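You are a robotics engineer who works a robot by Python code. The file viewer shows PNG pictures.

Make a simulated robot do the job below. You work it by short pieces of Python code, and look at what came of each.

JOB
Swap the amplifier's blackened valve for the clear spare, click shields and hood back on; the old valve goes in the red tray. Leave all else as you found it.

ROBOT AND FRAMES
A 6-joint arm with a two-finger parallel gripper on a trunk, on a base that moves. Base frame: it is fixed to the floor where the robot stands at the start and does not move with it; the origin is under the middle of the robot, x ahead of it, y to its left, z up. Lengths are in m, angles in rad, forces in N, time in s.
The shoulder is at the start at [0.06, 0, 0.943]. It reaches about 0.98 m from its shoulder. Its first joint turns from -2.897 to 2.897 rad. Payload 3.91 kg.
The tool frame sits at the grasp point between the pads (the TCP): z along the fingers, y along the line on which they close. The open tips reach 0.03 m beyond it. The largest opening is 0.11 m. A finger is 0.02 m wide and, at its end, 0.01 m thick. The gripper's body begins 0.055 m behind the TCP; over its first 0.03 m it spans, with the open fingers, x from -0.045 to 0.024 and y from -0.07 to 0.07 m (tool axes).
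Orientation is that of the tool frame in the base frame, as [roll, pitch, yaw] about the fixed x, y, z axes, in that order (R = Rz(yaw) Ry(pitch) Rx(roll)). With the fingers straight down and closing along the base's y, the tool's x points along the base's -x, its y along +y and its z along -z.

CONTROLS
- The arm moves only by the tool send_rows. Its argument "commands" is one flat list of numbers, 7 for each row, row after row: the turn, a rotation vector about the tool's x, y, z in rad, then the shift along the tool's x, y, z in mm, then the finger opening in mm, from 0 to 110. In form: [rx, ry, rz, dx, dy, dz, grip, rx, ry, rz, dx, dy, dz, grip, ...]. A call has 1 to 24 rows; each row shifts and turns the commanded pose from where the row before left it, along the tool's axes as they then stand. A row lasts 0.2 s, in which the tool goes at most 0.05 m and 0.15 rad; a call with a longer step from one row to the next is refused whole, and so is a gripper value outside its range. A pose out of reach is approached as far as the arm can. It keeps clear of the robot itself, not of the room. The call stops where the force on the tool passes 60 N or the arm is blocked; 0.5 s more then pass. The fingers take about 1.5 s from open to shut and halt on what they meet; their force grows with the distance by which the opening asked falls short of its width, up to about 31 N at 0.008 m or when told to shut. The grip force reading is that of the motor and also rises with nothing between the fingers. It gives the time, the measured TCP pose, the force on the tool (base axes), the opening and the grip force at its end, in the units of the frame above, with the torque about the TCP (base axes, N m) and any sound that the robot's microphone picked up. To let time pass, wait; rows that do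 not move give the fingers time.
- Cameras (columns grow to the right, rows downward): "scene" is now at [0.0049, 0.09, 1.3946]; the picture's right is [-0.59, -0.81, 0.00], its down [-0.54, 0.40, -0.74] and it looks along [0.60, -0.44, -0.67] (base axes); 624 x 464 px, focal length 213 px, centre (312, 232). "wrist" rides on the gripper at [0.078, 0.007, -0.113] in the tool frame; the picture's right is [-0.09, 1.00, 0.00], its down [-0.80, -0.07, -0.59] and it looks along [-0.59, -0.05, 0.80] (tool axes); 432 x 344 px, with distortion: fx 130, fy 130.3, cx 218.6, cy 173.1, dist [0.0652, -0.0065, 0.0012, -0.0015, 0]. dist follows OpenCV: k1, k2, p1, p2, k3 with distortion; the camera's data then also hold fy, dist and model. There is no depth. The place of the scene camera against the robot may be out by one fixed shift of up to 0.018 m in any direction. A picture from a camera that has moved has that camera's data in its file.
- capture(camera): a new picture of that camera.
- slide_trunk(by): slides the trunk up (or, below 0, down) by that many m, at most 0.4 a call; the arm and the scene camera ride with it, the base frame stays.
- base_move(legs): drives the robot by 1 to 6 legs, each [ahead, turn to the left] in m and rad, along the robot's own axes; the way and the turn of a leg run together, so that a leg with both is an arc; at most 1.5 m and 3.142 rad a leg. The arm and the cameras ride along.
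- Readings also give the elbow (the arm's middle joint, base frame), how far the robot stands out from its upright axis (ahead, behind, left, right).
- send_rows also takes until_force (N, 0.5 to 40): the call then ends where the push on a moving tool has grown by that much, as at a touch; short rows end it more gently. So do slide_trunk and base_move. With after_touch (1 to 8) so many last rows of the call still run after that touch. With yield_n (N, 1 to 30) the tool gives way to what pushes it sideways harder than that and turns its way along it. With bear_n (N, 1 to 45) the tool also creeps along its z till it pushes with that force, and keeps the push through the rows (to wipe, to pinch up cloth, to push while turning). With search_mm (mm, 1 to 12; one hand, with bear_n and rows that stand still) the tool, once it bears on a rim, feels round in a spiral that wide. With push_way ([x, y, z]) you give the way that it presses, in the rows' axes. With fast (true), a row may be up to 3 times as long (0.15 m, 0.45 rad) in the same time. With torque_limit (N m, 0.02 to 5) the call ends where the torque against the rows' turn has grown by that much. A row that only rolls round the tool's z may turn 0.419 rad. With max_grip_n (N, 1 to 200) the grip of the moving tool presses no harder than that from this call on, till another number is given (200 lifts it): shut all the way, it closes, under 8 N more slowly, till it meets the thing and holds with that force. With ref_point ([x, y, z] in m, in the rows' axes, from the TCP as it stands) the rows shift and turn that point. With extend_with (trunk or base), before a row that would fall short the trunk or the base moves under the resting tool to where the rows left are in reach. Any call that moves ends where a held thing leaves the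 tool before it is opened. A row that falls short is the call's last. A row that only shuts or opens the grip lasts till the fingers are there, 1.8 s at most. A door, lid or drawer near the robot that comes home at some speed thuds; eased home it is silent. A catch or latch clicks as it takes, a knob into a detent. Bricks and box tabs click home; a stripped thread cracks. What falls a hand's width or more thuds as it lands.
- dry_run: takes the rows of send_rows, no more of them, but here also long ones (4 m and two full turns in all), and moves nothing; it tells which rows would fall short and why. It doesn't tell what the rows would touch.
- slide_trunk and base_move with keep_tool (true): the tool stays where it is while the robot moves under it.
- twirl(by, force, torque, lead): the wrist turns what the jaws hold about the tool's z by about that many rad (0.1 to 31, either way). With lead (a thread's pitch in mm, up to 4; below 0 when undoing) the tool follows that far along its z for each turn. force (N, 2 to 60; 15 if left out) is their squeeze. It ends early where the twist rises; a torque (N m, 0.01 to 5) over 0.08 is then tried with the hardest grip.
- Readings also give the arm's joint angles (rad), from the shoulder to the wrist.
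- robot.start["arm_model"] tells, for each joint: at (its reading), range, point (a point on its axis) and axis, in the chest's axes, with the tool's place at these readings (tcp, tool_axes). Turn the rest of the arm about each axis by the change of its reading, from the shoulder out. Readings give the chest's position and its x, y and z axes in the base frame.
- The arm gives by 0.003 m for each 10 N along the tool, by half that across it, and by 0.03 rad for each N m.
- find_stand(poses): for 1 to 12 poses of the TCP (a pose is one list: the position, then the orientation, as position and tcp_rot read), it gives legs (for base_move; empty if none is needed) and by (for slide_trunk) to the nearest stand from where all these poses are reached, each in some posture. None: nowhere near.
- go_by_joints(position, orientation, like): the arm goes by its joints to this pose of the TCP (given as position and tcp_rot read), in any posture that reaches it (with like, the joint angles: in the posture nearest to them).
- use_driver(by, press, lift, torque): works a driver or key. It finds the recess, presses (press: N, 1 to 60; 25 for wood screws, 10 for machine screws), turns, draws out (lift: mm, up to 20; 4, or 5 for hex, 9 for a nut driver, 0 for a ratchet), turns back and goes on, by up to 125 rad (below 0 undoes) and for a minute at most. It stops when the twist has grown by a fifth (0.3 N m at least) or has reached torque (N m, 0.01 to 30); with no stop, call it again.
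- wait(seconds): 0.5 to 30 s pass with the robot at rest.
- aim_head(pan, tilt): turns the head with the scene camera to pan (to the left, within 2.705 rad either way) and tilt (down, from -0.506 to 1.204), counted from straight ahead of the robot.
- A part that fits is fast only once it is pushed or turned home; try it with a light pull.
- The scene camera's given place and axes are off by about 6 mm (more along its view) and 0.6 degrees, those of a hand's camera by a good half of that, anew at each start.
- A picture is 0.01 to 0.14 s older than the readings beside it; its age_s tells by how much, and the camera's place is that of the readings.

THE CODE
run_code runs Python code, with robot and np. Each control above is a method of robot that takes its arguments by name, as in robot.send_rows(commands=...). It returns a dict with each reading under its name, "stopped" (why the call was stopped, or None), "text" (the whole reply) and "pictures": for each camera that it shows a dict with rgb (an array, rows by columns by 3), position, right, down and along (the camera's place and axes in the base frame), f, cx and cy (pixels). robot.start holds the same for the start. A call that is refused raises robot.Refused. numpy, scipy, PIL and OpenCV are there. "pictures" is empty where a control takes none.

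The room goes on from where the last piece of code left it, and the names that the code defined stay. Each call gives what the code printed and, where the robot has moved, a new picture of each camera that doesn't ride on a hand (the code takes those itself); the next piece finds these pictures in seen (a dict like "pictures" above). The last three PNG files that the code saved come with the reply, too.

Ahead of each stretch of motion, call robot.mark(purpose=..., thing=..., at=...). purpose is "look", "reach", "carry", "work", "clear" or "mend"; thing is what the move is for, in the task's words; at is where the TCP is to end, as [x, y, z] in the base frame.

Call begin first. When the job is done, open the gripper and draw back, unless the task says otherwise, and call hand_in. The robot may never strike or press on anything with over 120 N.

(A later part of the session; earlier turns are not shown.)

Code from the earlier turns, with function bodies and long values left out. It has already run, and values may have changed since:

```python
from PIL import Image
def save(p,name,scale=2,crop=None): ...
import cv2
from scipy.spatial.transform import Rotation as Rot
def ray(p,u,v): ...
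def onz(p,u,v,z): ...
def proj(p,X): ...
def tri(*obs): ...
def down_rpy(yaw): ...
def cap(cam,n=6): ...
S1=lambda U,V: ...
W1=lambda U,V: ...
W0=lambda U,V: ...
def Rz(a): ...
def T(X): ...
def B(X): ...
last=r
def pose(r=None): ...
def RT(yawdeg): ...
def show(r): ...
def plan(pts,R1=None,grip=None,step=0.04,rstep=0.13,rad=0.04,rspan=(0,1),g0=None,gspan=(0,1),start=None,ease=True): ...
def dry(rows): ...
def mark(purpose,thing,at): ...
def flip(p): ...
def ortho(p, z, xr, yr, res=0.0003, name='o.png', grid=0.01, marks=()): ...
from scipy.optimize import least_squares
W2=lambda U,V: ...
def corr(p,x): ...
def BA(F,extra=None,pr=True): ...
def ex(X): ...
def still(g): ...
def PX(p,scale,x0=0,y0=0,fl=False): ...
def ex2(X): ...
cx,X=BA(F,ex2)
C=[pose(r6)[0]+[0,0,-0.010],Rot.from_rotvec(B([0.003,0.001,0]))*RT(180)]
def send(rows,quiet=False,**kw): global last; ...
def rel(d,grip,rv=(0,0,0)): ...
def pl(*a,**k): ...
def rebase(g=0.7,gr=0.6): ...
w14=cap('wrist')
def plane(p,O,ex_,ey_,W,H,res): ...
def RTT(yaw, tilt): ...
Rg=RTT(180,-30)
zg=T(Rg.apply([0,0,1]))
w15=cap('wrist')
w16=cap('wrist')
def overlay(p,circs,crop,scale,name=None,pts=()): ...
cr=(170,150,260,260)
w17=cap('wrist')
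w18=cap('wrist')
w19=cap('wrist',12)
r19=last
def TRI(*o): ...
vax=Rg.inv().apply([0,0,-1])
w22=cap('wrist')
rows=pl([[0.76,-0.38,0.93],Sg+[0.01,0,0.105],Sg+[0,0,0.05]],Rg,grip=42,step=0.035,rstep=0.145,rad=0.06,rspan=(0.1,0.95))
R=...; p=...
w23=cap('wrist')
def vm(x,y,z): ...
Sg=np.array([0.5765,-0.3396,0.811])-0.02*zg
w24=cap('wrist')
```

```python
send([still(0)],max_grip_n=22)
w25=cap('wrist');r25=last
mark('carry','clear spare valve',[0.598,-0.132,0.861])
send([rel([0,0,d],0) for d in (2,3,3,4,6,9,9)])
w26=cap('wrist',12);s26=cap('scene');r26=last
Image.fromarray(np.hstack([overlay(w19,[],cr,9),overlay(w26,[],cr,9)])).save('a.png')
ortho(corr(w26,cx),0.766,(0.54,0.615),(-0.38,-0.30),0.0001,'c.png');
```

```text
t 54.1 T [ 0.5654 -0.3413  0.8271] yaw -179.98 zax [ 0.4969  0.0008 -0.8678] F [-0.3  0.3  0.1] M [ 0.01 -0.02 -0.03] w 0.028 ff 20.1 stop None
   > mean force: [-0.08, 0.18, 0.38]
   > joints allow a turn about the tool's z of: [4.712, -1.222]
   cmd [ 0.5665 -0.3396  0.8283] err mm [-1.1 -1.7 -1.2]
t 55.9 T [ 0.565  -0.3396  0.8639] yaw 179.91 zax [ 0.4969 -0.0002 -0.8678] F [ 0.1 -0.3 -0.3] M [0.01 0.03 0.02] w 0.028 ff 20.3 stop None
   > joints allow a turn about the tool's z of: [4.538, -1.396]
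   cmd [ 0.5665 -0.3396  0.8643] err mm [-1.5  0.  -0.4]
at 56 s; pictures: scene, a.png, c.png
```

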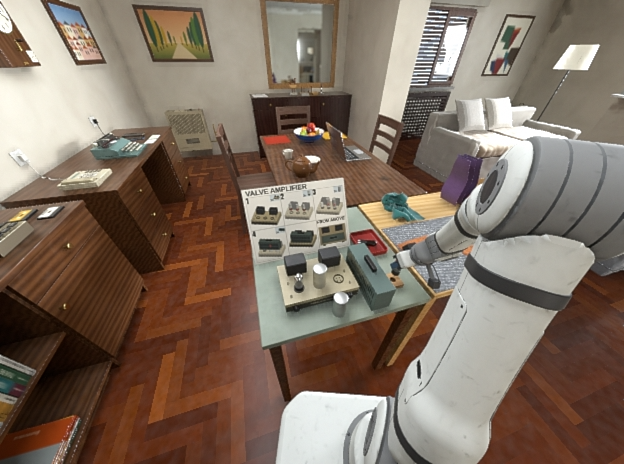

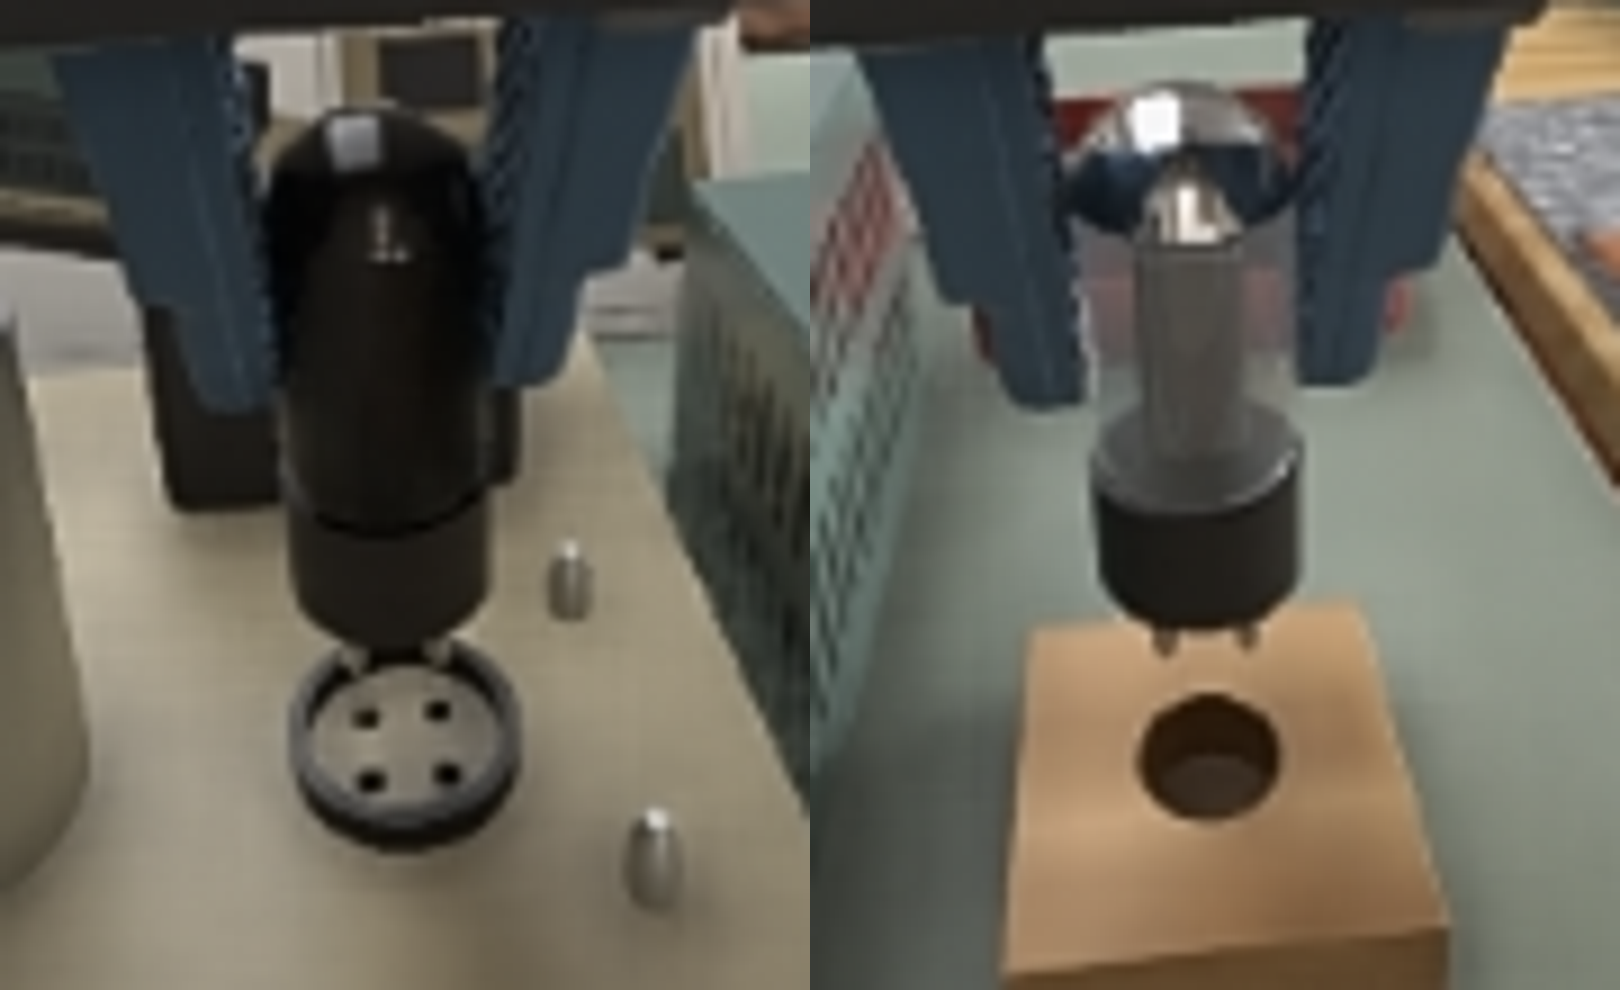

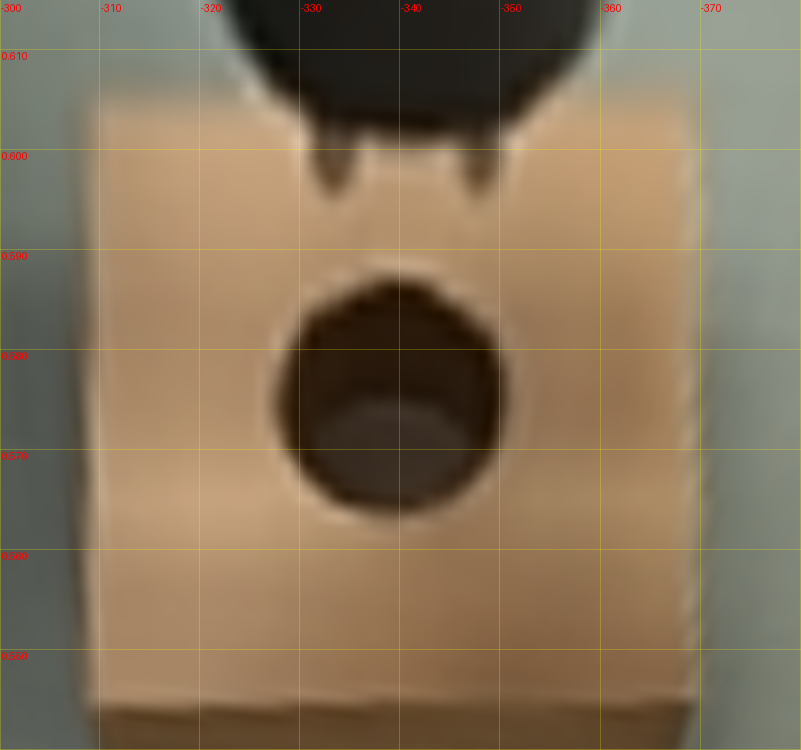

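```python
def shift(a,b,box):
    x0,y0,x1,y1=box
    A=cv2.cvtColor(np.ascontiguousarray(flip(a)),cv2.COLOR_RGB2GRAY).astype(np.float32);Bq=cv2.cvtColor(np.ascontiguousarray(flip(b)),cv2.COLOR_RGB2GRAY).astype(np.float32)
    M=np.array([[1,0,x0],[0,1,y0]],np.float32)
    c,M=cv2.findTransformECC(A[y0:y1,x0:x1],Bq,M,cv2.MOTION_TRANSLATION,(3,100,1e-6),None,1)
    return round(c,3),M[:,2]-[x0,y0]
print('w24->25',shift(w24,w25,(180,222,250,252)),T(w25['position']-w24['position']))
print('w14->15',shift(w14,w15,(70,140,135,195)),T(w15['position']-w14['position']))
print('w17->18',shift(w17,w18,(228,186,255,238)),T(w18['position']-w17['position']))
H=np.array([0.596,-0.132,0.889])
rows=pl([[0.567,-0.339,0.975],[0.596,-0.134,0.975],H],Rg,grip=0,step=0.035,rad=0.04)
p,R=C[0],C[1]
for row in rows:
    p=p+R.apply(np.array(row[3:6])/1000);R=R*Rot.from_rotvec(row[:3]);print(T(p+R.apply(np.array([0,0,.02])+vax*.056)))
send(rows)
w27=cap('wrist',12);r27=last
Image.fromarray(np.hstack([overlay(w19,[],cr,9),overlay(w27,[],cr,9)])).save('a.png')
Image.fromarray(np.hstack([ortho(corr(q,cx),0.802,(0.575,0.64),(-0.175,-0.10),0.0001,None) for q in (w19,w27)])).save('c.png')
```

```text
w24->25 (0.98, array([0.0331, 0.5766])) [-0.0001 -0.0009  0.0002]
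w14->15 (0.998, array([0.3113, 0.1039])) [ 0.0004  0.0011 -0.0014]
w17->18 (0.91, array([-1.1434, -0.0746])) [ 0.0012 -0.0007  0.    ]
[ 0.5765 -0.3395  0.8012]
[ 0.5767 -0.3394  0.825 ]
[ 0.5768 -0.3392  0.859 ]
[ 0.5782 -0.3299  0.8908]
[ 0.5826 -0.2991  0.9017]
[ 0.5874 -0.2654  0.9017]
[ 0.5922 -0.2317  0.9017]
[ 0.5969 -0.1981  0.9017]
[ 0.6017 -0.1644  0.901 ]
[ 0.6054 -0.1376  0.883 ]
[ 0.606  -0.1328  0.8497]
[ 0.606  -0.1322  0.8259]
[ 0.606  -0.132   0.8157]
t 58.9 T [ 0.5967 -0.1338  0.8886] yaw 179.91 zax [ 0.4969 -0.0002 -0.8678] F [ 0.  -0.3 -0.5] M [-0.01 -0.01 -0.01] w 0.028 ff 19.9 stop None
   > joints allow a turn about the tool's z of: [3.84, -2.269]
   cmd [ 0.596 -0.132  0.889] err mm [ 0.7 -1.8 -0.4]
at 59 s; pictures: scene, a.png, c.png
```

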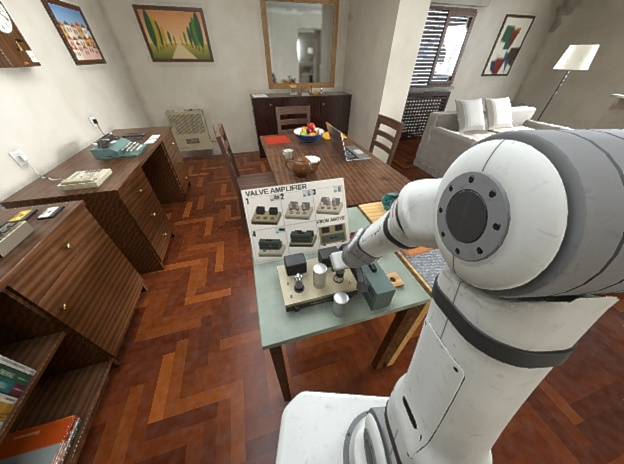

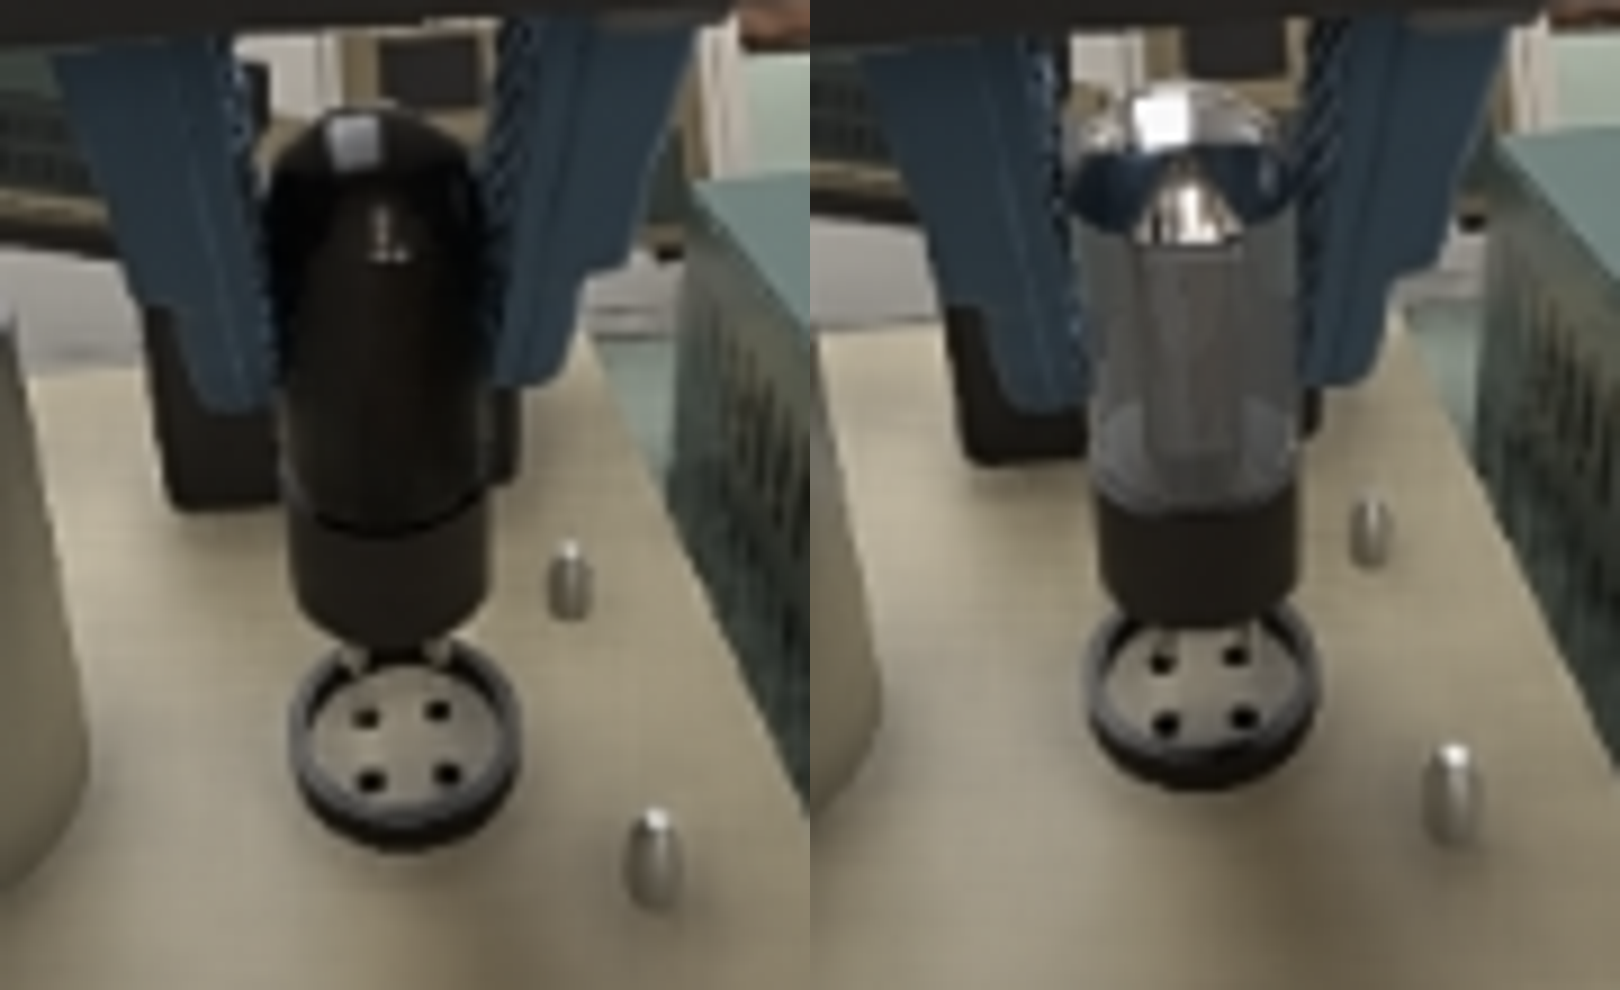

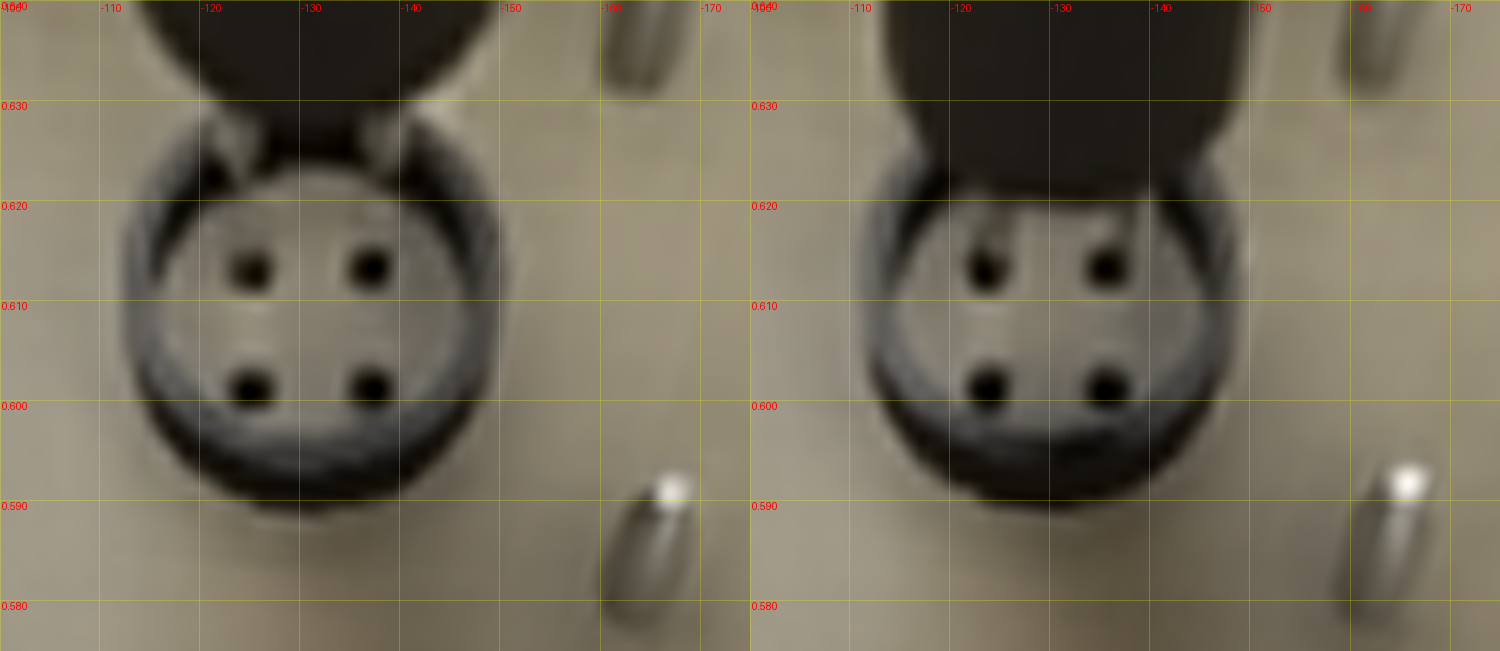

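```python
from scipy.ndimage import map_coordinates, gaussian_filter
def gray(p): 
    g=np.log(p['rgb'].astype(float).mean(2)+15);return gaussian_filter(g,0.7)-gaussian_filter(g,4)
def relpos(pa,pb,P,rot=False):
    # how far camera b really stands from its reported place, taking a's place as true
    qa=corr(pa,cx);qb=corr(pb,cx);ga,gb=gray(pa),gray(pb);PB=B(P)
    def samp(g,q): uv=proj(q,PB);return map_coordinates(g,[uv[:,1],uv[:,0]],order=3,mode='nearest')
    a=samp(ga,qa)
    def f(d):
        q=dict(qb);q['position']=qb['position']+B(d[:3]/1000)
        if rot:
            R=Rot.from_rotvec(B(d[3:]/1000))
            for k in('right','down','along'): q[k]=R.apply(q[k])
        return samp(gb,q)-a
    o=least_squares(f,np.zeros(6 if rot else 3)+1e-3,loss='cauchy',f_scale=0.03,diff_step=None)
    return o.x,T(qb['position']-qa['position'])*1000+o.x[:3],np.std(o.fun)
def patch(x0,x1,y0,y1,z,s=0.001):
    a,b=np.meshgrid(np.arange(x0,x1,s),np.arange(y0,y1,s));return np.stack([a.ravel(),b.ravel(),0*a.ravel()+z],1)
PP=np.vstack([patch(0.55,0.606,-0.198,-0.10,0.80),patch(0.55,0.58,-0.10,0.08,0.80),patch(0.58,0.72,-0.198,-0.18,0.80),patch(0.58,0.62,-0.01,0.08,0.80),patch(0.58,0.635,-0.087,-0.033,0.885)])
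print(relpos(w19,w27,PP));print(relpos(w19,w27,PP,True))
print(relpos(w19,w18,PP[~((PP[:,1]<-0.1)&(PP[:,1]>-0.155)&(PP[:,0]>0.594))&(PP[:,2]<0.85)],True))
for q,r_ in ((w19,r19),(w27,r27)): print(T(corr(q,cx)['position']),T(r_['position']))
```

```text
(array([-0.7541, -1.2715,  0.6672]), array([ -0.7979,  -2.4929, -10.6235]), np.float64(0.113377762139669))
(array([ 0.3153, -0.6961,  1.7321, -2.5973,  7.6244, -0.4897]), array([ 0.2715, -1.9175, -9.5586]), np.float64(0.11251019059475577))
(array([ 0.7537, -1.8521,  1.1055, -0.1441,  0.8105,  4.9692]), array([  3.1887,  -1.7214, -35.89  ]), np.float64(0.11863296453470477))
[ 0.4679 -0.123   0.9605] [ 0.5976 -0.1314  0.8997]
[ 0.4678 -0.1242  0.9492] [ 0.5967 -0.1338  0.8886]
at 59 s; pictures: none, as the robot has not moved
```

```python
PQ=np.vstack([patch(0.552,0.564,-0.196,0.076,0.80),patch(0.564,0.66,-0.196,-0.183,0.80),patch(0.564,0.60,0.063,0.076,0.80),patch(0.574,0.604,-0.174,-0.156,0.805),patch(0.574,0.604,0.035,0.055,0.805),patch(0.585,0.594,-0.145,-0.117,0.80)])
for a,b,n in ((w18,w27,'27-18'),(w19,w27,'27-19'),(w19,w18,'18-19'),(w17,w18,'18-17'),(w16,w17,'17-16')):
    print(n,relpos(a,b,PQ));x,d,s=relpos(a,b,PQ,True)
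    v=np.array([0.607,-0.131,0.80])-T(b['position']);print('   with rot',x,'at socket',d+np.cross(x[3:],v),s)
Image.fromarray(np.vstack([ortho(corr(q,cx),0.80,(0.545,0.645),(-0.2,0.085),0.0002,None) for q in (w18,w27)])).save('c.png')
for q in (w17,w18,w19,w24,w25,w26,w27): print(T(q['along']),T(q['right']))
```

```text
27-18 (array([-0.779 , -0.2492, -0.5149]), array([-3.2579, -1.6014, 25.1899]), np.float64(0.10893599913372842))
   with rot [ -4.3875  -0.6997  -3.7043   2.4851 -27.3964   1.4607] at socket [-2.8297 -1.4899 25.6711] 0.1075322475898608
27-19 (array([-0.718 , -1.2595,  0.5711]), array([ -0.7618,  -2.4809, -10.7196]), np.float64(0.06747067406541907))
   with rot [-0.0164 -1.7655  0.8805  1.4831  4.1477  1.2268] at socket [ -0.662   -2.6038 -10.978 ] 0.06803932949660631
18-19 (array([-0.5141, -0.7666,  1.6868]), array([  1.921 ,  -0.6359, -35.3087]), np.float64(0.12430707017711085))
   with rot [ -2.0918  -8.8111  -5.2874  27.2786 -37.7805  22.3099] at socket [  5.1006  -2.4245 -37.5059] 0.13009030320259926
18-17 (array([ 0.4265, -0.6404,  0.0002]), array([ 1.6723, -1.3198, -0.0054]), np.float64(0.037753473284500745))
   with rot [ 0.2058 -2.0621 -1.1026  5.5428 -5.0288  2.9447] at socket [ 2.0846 -1.6801 -0.4873] 0.037021260112449716
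17-16 (array([-0.6559,  0.224 ,  1.7818]), array([ -0.309 ,   2.8897, -48.4019]), np.float64(0.1178472349968885))
   with rot [-1.3615 -3.1607  0.0169 13.1907 -9.846   8.265 ] at socket [  0.2501   2.2071 -48.9662] 0.11729038016469309
[ 0.9135 -0.0548 -0.4029] [0.0772 0.9962 0.0398]
[ 0.914  -0.0547 -0.4018] [0.0769 0.9963 0.039 ]
[ 0.9146 -0.054  -0.4009] [0.0763 0.9963 0.0399]
[ 0.913  -0.0496 -0.4047] [0.0739 0.9963 0.0447]
[ 0.9134 -0.0512 -0.4039] [0.0753 0.9962 0.0439]
[ 0.9127 -0.0525 -0.4053] [0.0767 0.9961 0.0434]
[ 0.9139 -0.0514 -0.4027] [0.0754 0.9962 0.0438]
at 59 s; pictures: c.png
```

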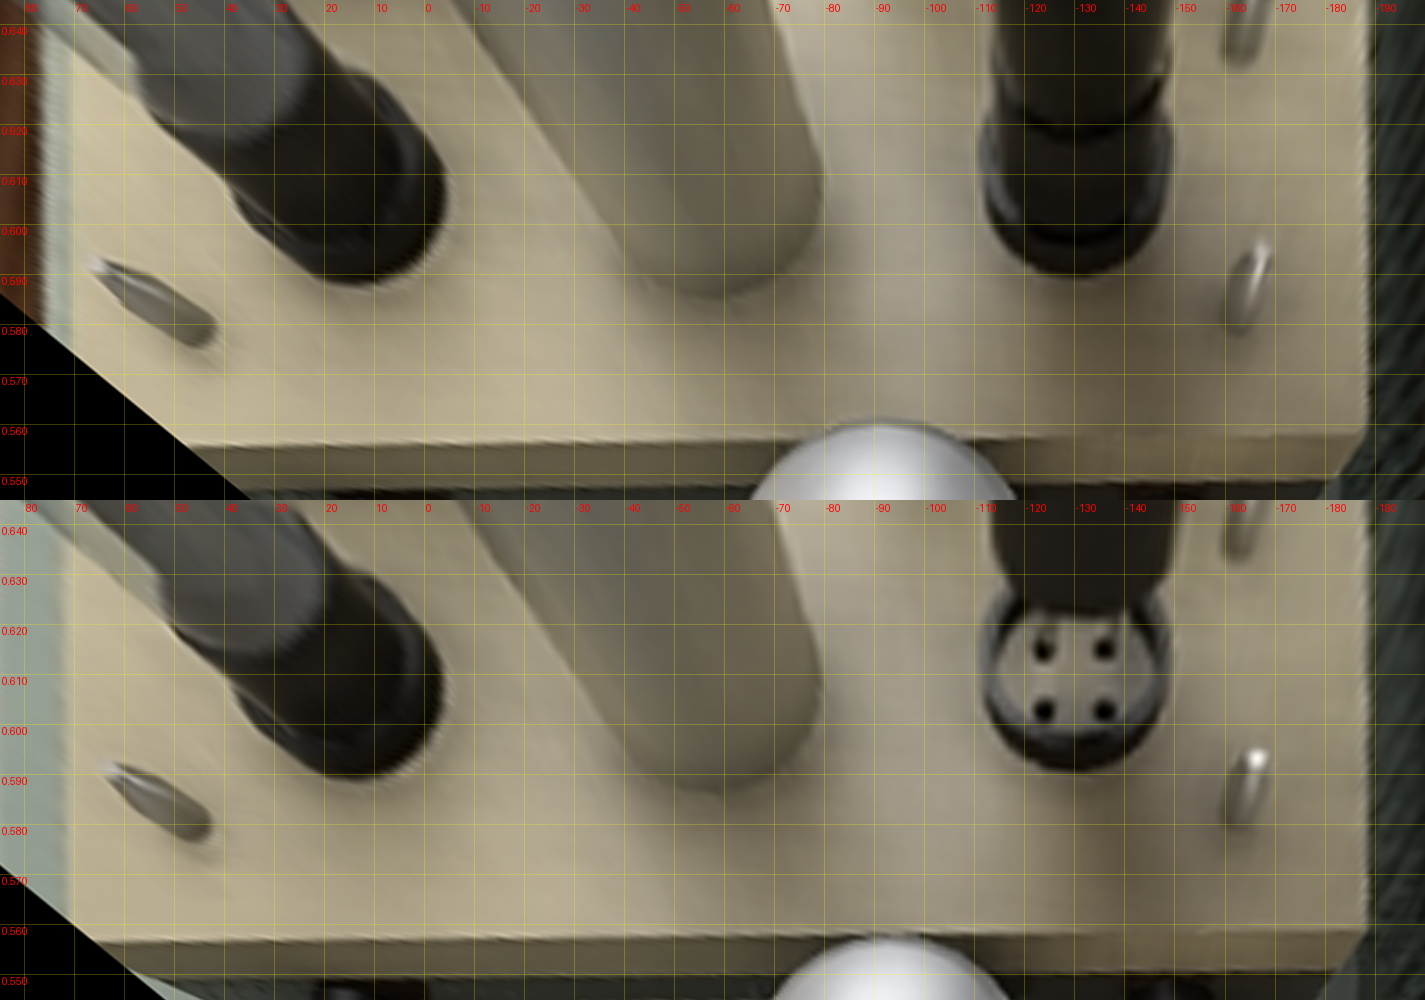

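```python
send([rel([1.2,1.0,-5],0),rel([0,0,-5],0),rel([0,0,-3],0)])
w28=cap('wrist',12);r28=last
print(relpos(w18,w28,PQ),relpos(w27,w28,PQ))
c2=(195,200,235,245)
Image.fromarray(np.hstack([overlay(q,[],c2,13) for q in (w26,w27,w28)])).save('a.png')
Image.fromarray(np.hstack([ortho(corr(q,cx),0.802,(0.58,0.63),(-0.16,-0.10),0.00008,None) for q in (w27,w28)])).save('c.png')
```

```text
t 59.8 T [ 0.5959 -0.1317  0.8759] yaw 179.91 zax [ 0.4969 -0.0002 -0.8678] F [-0.4  0.2  0.3] M [ 0.01 -0.01  0.  ] w 0.028 ff 20.2 stop None
   > joints allow a turn about the tool's z of: [4.014, -2.094]
   cmd [ 0.5972 -0.131   0.876 ] err mm [-1.3 -0.7 -0.1]
(array([1.1533, 1.3987, 0.0554]), array([-2.303 , -0.4649, 13.0682]), np.float64(0.07353111755899912)) (array([1.8811, 1.5475, 0.5255]), array([  0.9037,   1.0361, -12.1665]), np.float64(0.07144536570791632))
at 60 s; pictures: scene, a.png, c.png
```

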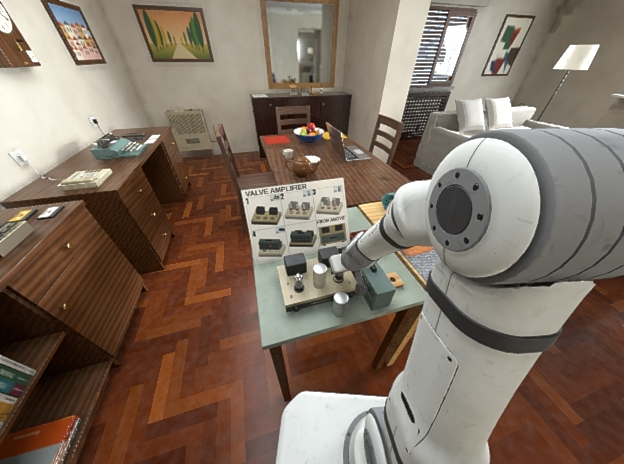

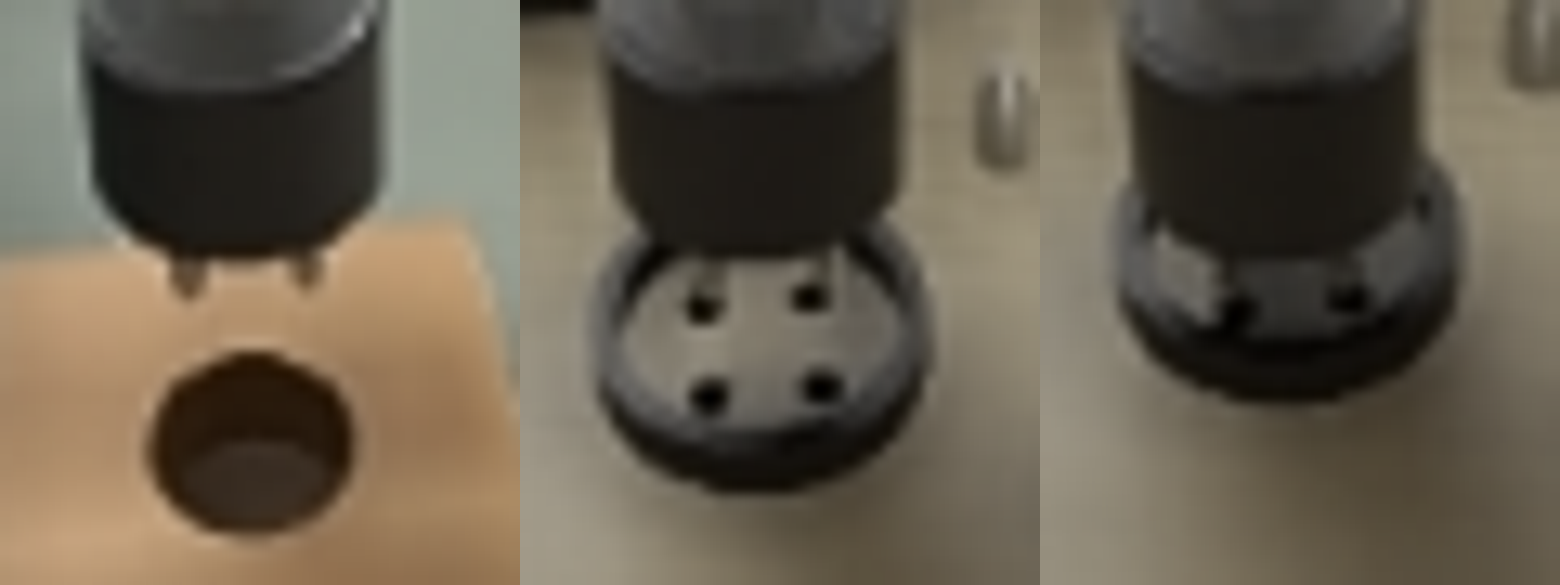

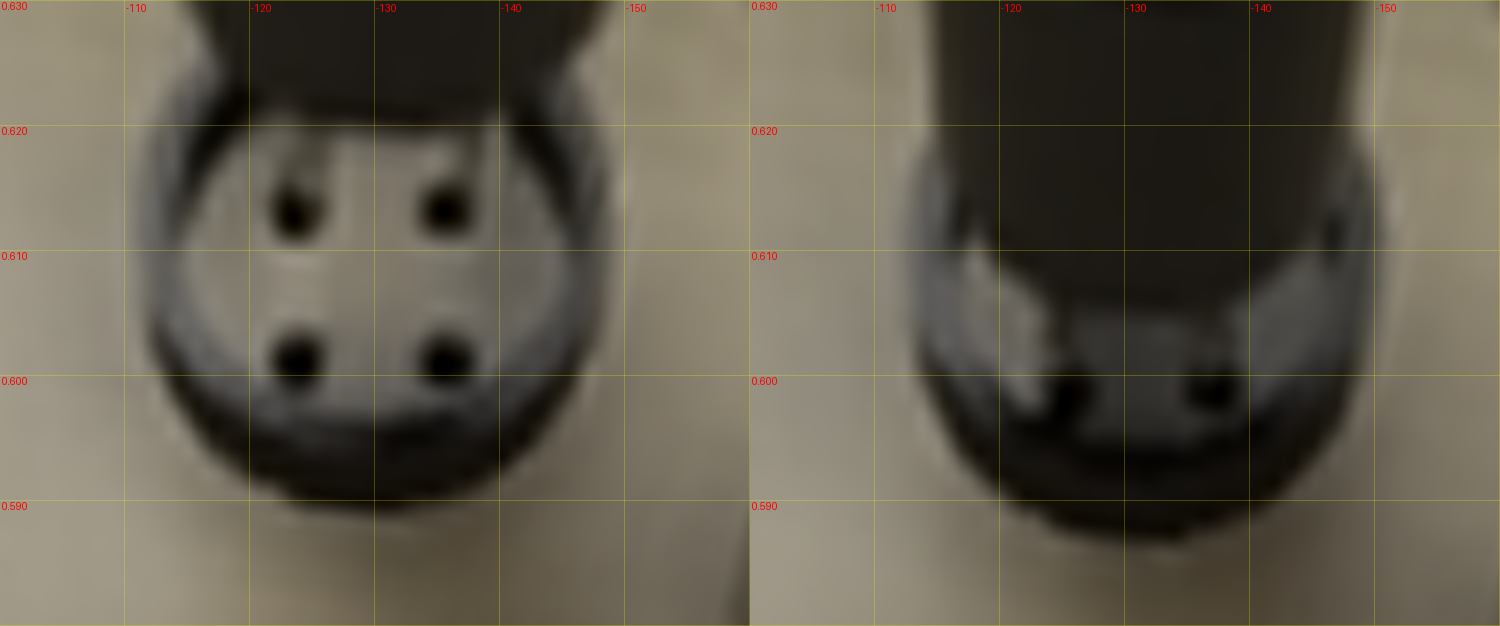

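```python
mark('work','clear spare valve',[0.5975,-0.1313,0.861])
send([rel([0.2,-0.2,-1.5],0)]+[rel([0,0,-1.5],0)]*3+[rel([0,0,-2],0)]*7,until_force=10)
w29=cap('wrist',12);r29=last
print(relpos(w18,w29,PQ))
Image.fromarray(np.hstack([overlay(w18,[],cr,9),overlay(w29,[],cr,9)])).save('a.png')
```

```text
t 62.6 T [ 0.599  -0.1319  0.8605] yaw -179.98 zax [ 0.5012 -0.0014 -0.8653] F [ 2.9 -1.6 -0.2] M [ 0.01  0.02 -0.03] w 0.028 ff 19.6 stop stopped in row 11: the force on the tool changed by as much as was asked; the commanded pose now lies on the row's line, as far along as the tool got
   > joints allow a turn about the tool's z of: [4.363, -1.745]
   > heard: snap
   > stopped in row 11: the force on the tool changed by as much as was asked; the commanded pose now lies on the row's line, as far along as the tool got
   cmd [ 0.5974 -0.1312  0.8605] err mm [ 1.6 -0.7  0. ]
(array([-0.934 ,  0.7046, -0.1256]), array([-0.2792, -0.1134, -2.5254]), np.float64(0.03986584458547253))
at 63 s; pictures: scene, a.png
```

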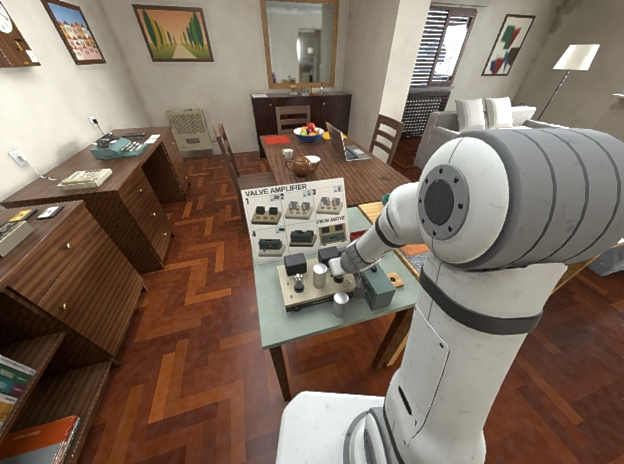

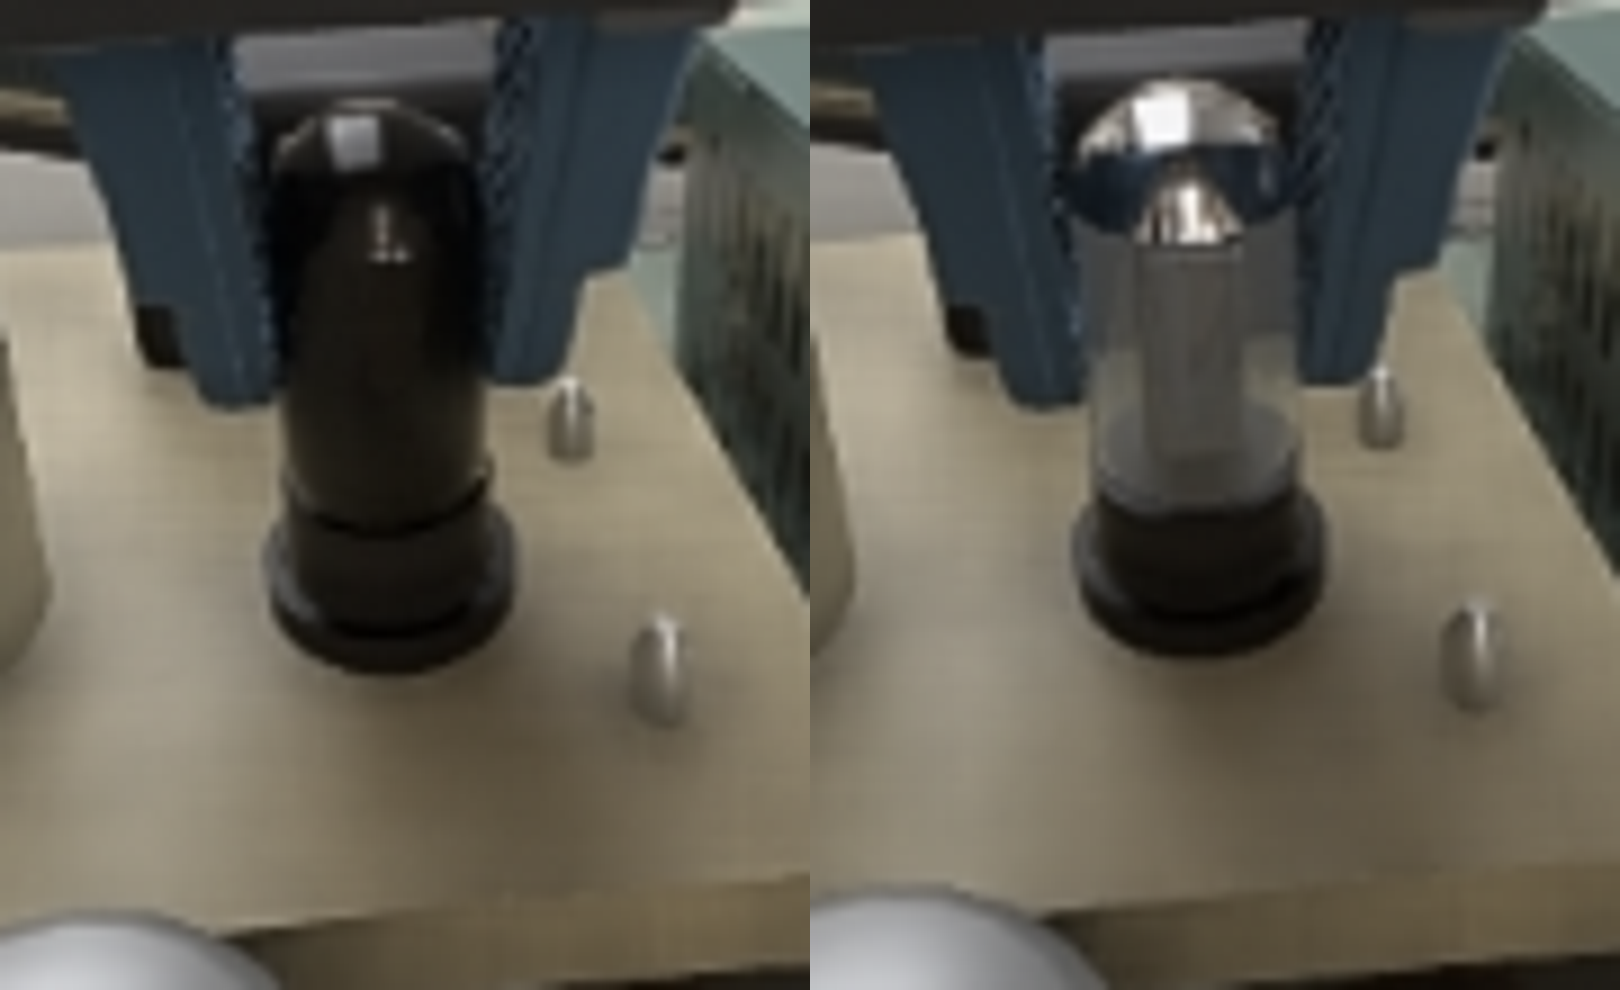

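```python
send([rel([0.3,0,1.0],0),still(0),still(0)])
```

```text
t 63.3 T [ 0.599  -0.1319  0.8605] yaw -179.98 zax [ 0.5012 -0.0014 -0.8653] F [ 5.3 -2.3 -2. ] M [-0.01 -0.03 -0.03] w 0.028 ff 19.9 stop None
   > mean force: [4.23, -2.58, -1.85]
   > joints allow a turn about the tool's z of: [4.363, -1.745]
   cmd [ 0.5977 -0.1312  0.8615] err mm [ 1.3 -0.7 -1. ]
at 63 s; pictures: scene
```

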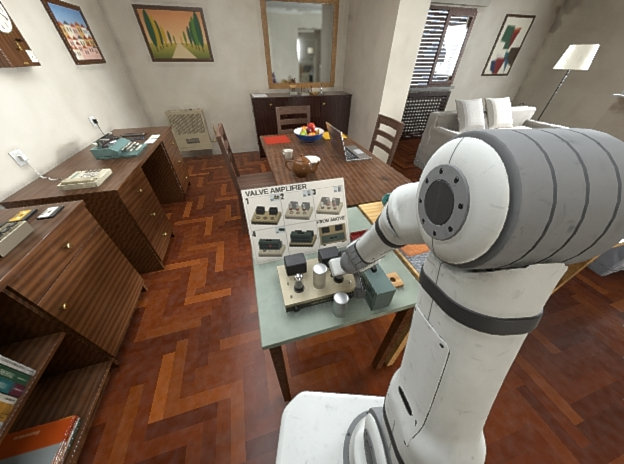

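```python
mark('clear','clear spare valve',[0.598,-0.1315,0.92])
send([rel([0.7,-0.4,-0.7],0),still(39)])
mark('reach','right shield',[0.5157,-0.101,0.829])
rows=pl([[0.597,-0.1315,0.945],[0.516,-0.101,0.935],[0.5157,-0.101,0.878]],RT(180),grip=62,g0=39,gspan=(0.3,0.7),rspan=(0.22,0.75),step=0.03,rad=0.035)
send(rows,max_grip_n=200)
w30=cap('wrist');s30=cap('scene');r30=last
save(flip(w30),'w.png',3)
Image.fromarray(np.hstack([ortho(corr(q,cx),0.835,(0.47,0.56),(-0.15,-0.05),0.00015,None,marks=[(0.5157,-0.101,0.022)]) for q in (w15,w30)])).save('c.png')
```

```text
t 64.0 T [ 0.5967 -0.1316  0.861 ] yaw -179.98 zax [ 0.5012  0.0006 -0.8653] F [-0.5 -0.1  0.4] M [-0.01  0.02  0.02] w 0.039 ff 0.0 stop None
   > joints allow a turn about the tool's z of: [4.363, -1.745]
   cmd [ 0.5984 -0.1316  0.8608] err mm [-1.6 -0.1  0.2]
t 66.4 T [ 0.5145 -0.1006  0.8791] yaw 179.91 zax [-0.006  -0.0016 -1.    ] F [ 0.4  0.7 -0.2] M [ 0.   -0.01 -0.02] w 0.0618 ff 0.1 stop None
   > joints allow a turn about the tool's z of: [3.142, -2.793]
   cmd [ 0.5157 -0.101   0.878 ] err mm [-1.2  0.4  1.1]
at 66 s; pictures: scene, w.png, c.png
```

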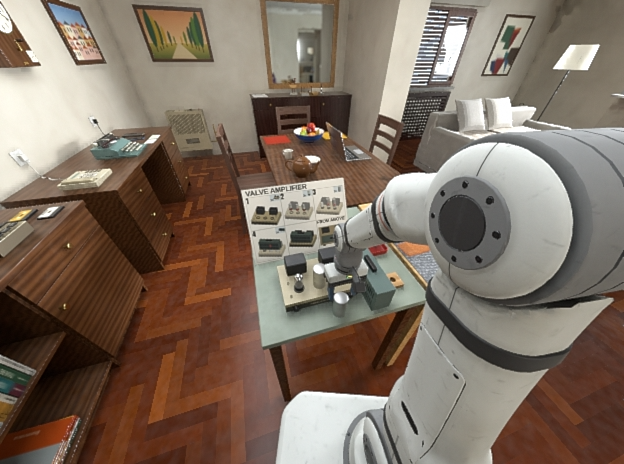

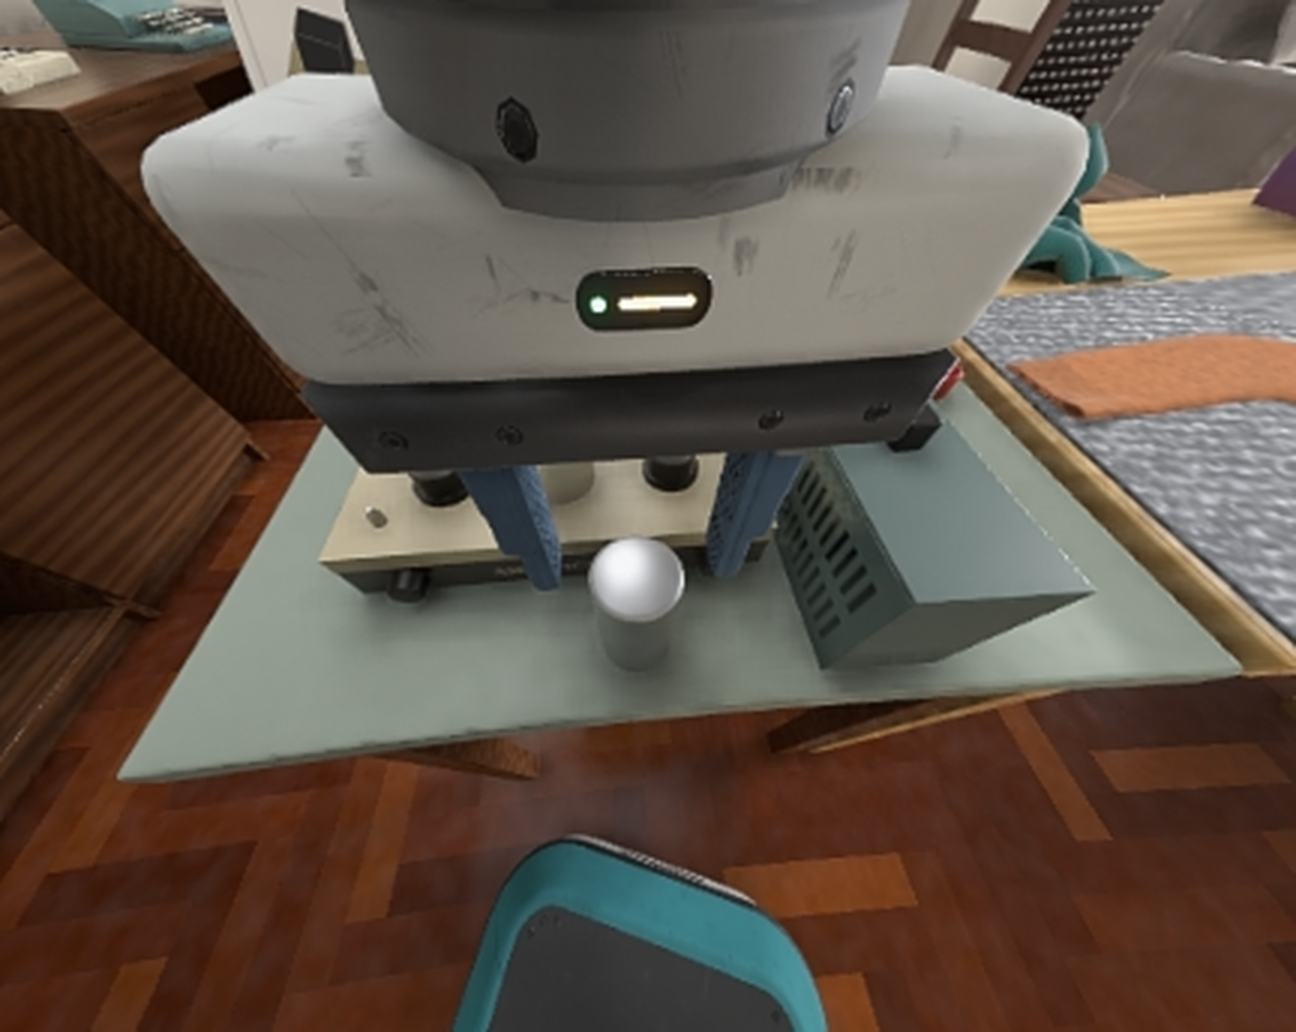

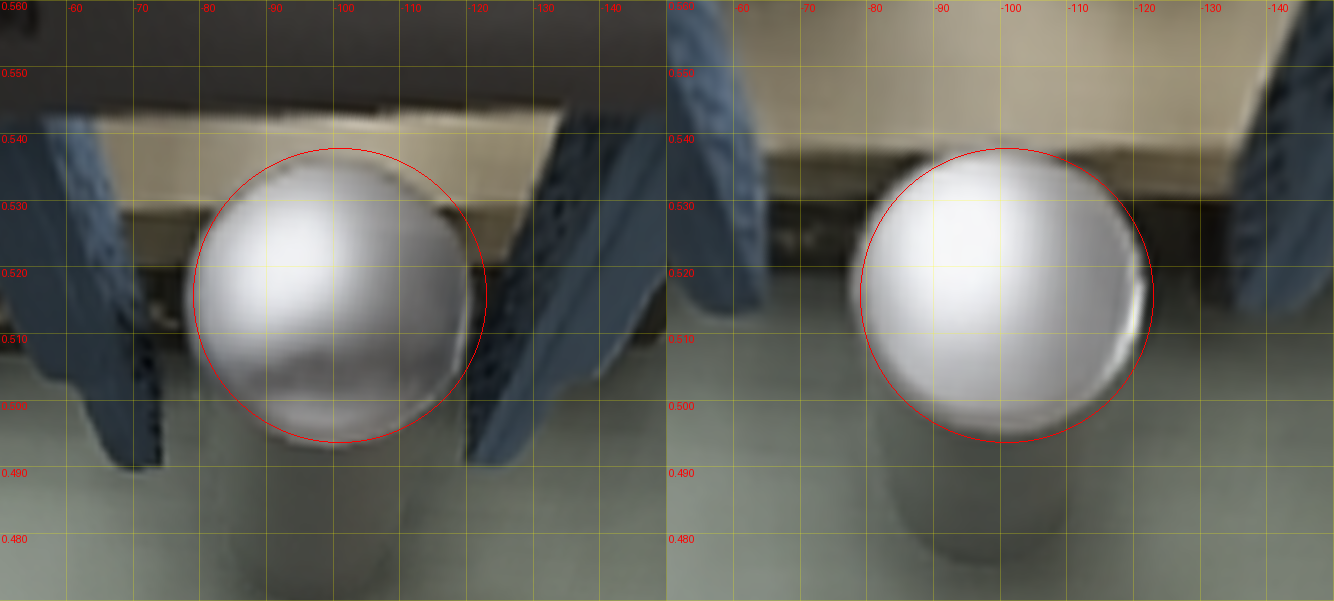

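```python
rebase(0.3,0.55)
send(pl([[0.5158,-0.1005,0.829]],RT(180),grip=56,g0=62,step=0.016)+[still(56),still(0)])
w31=cap('wrist');r31=last
c3=(170,145,260,235)
Image.fromarray(np.hstack([overlay(w14,[],c3,9),overlay(w31,[],c3,9)])).save('a.png')
print(shift(w14,w31,(194,157,231,192)))
```

```text
t 68.7 T [ 0.5144 -0.1023  0.8287] yaw 179.91 zax [ 0.001  -0.0036 -1.    ] F [0.2 0.2 0.7] M [-0.01 -0.    0.  ] w 0.0426 ff 30.8 stop None
   > mean force: [-0.17, 0.26, 0.2]
   > joints allow a turn about the tool's z of: [3.142, -2.793]
   cmd [ 0.5158 -0.1005  0.829 ] err mm [-1.4 -1.8 -0.3]
(0.985, array([-0.2568, -0.4105]))
at 69 s; pictures: scene, a.png
```

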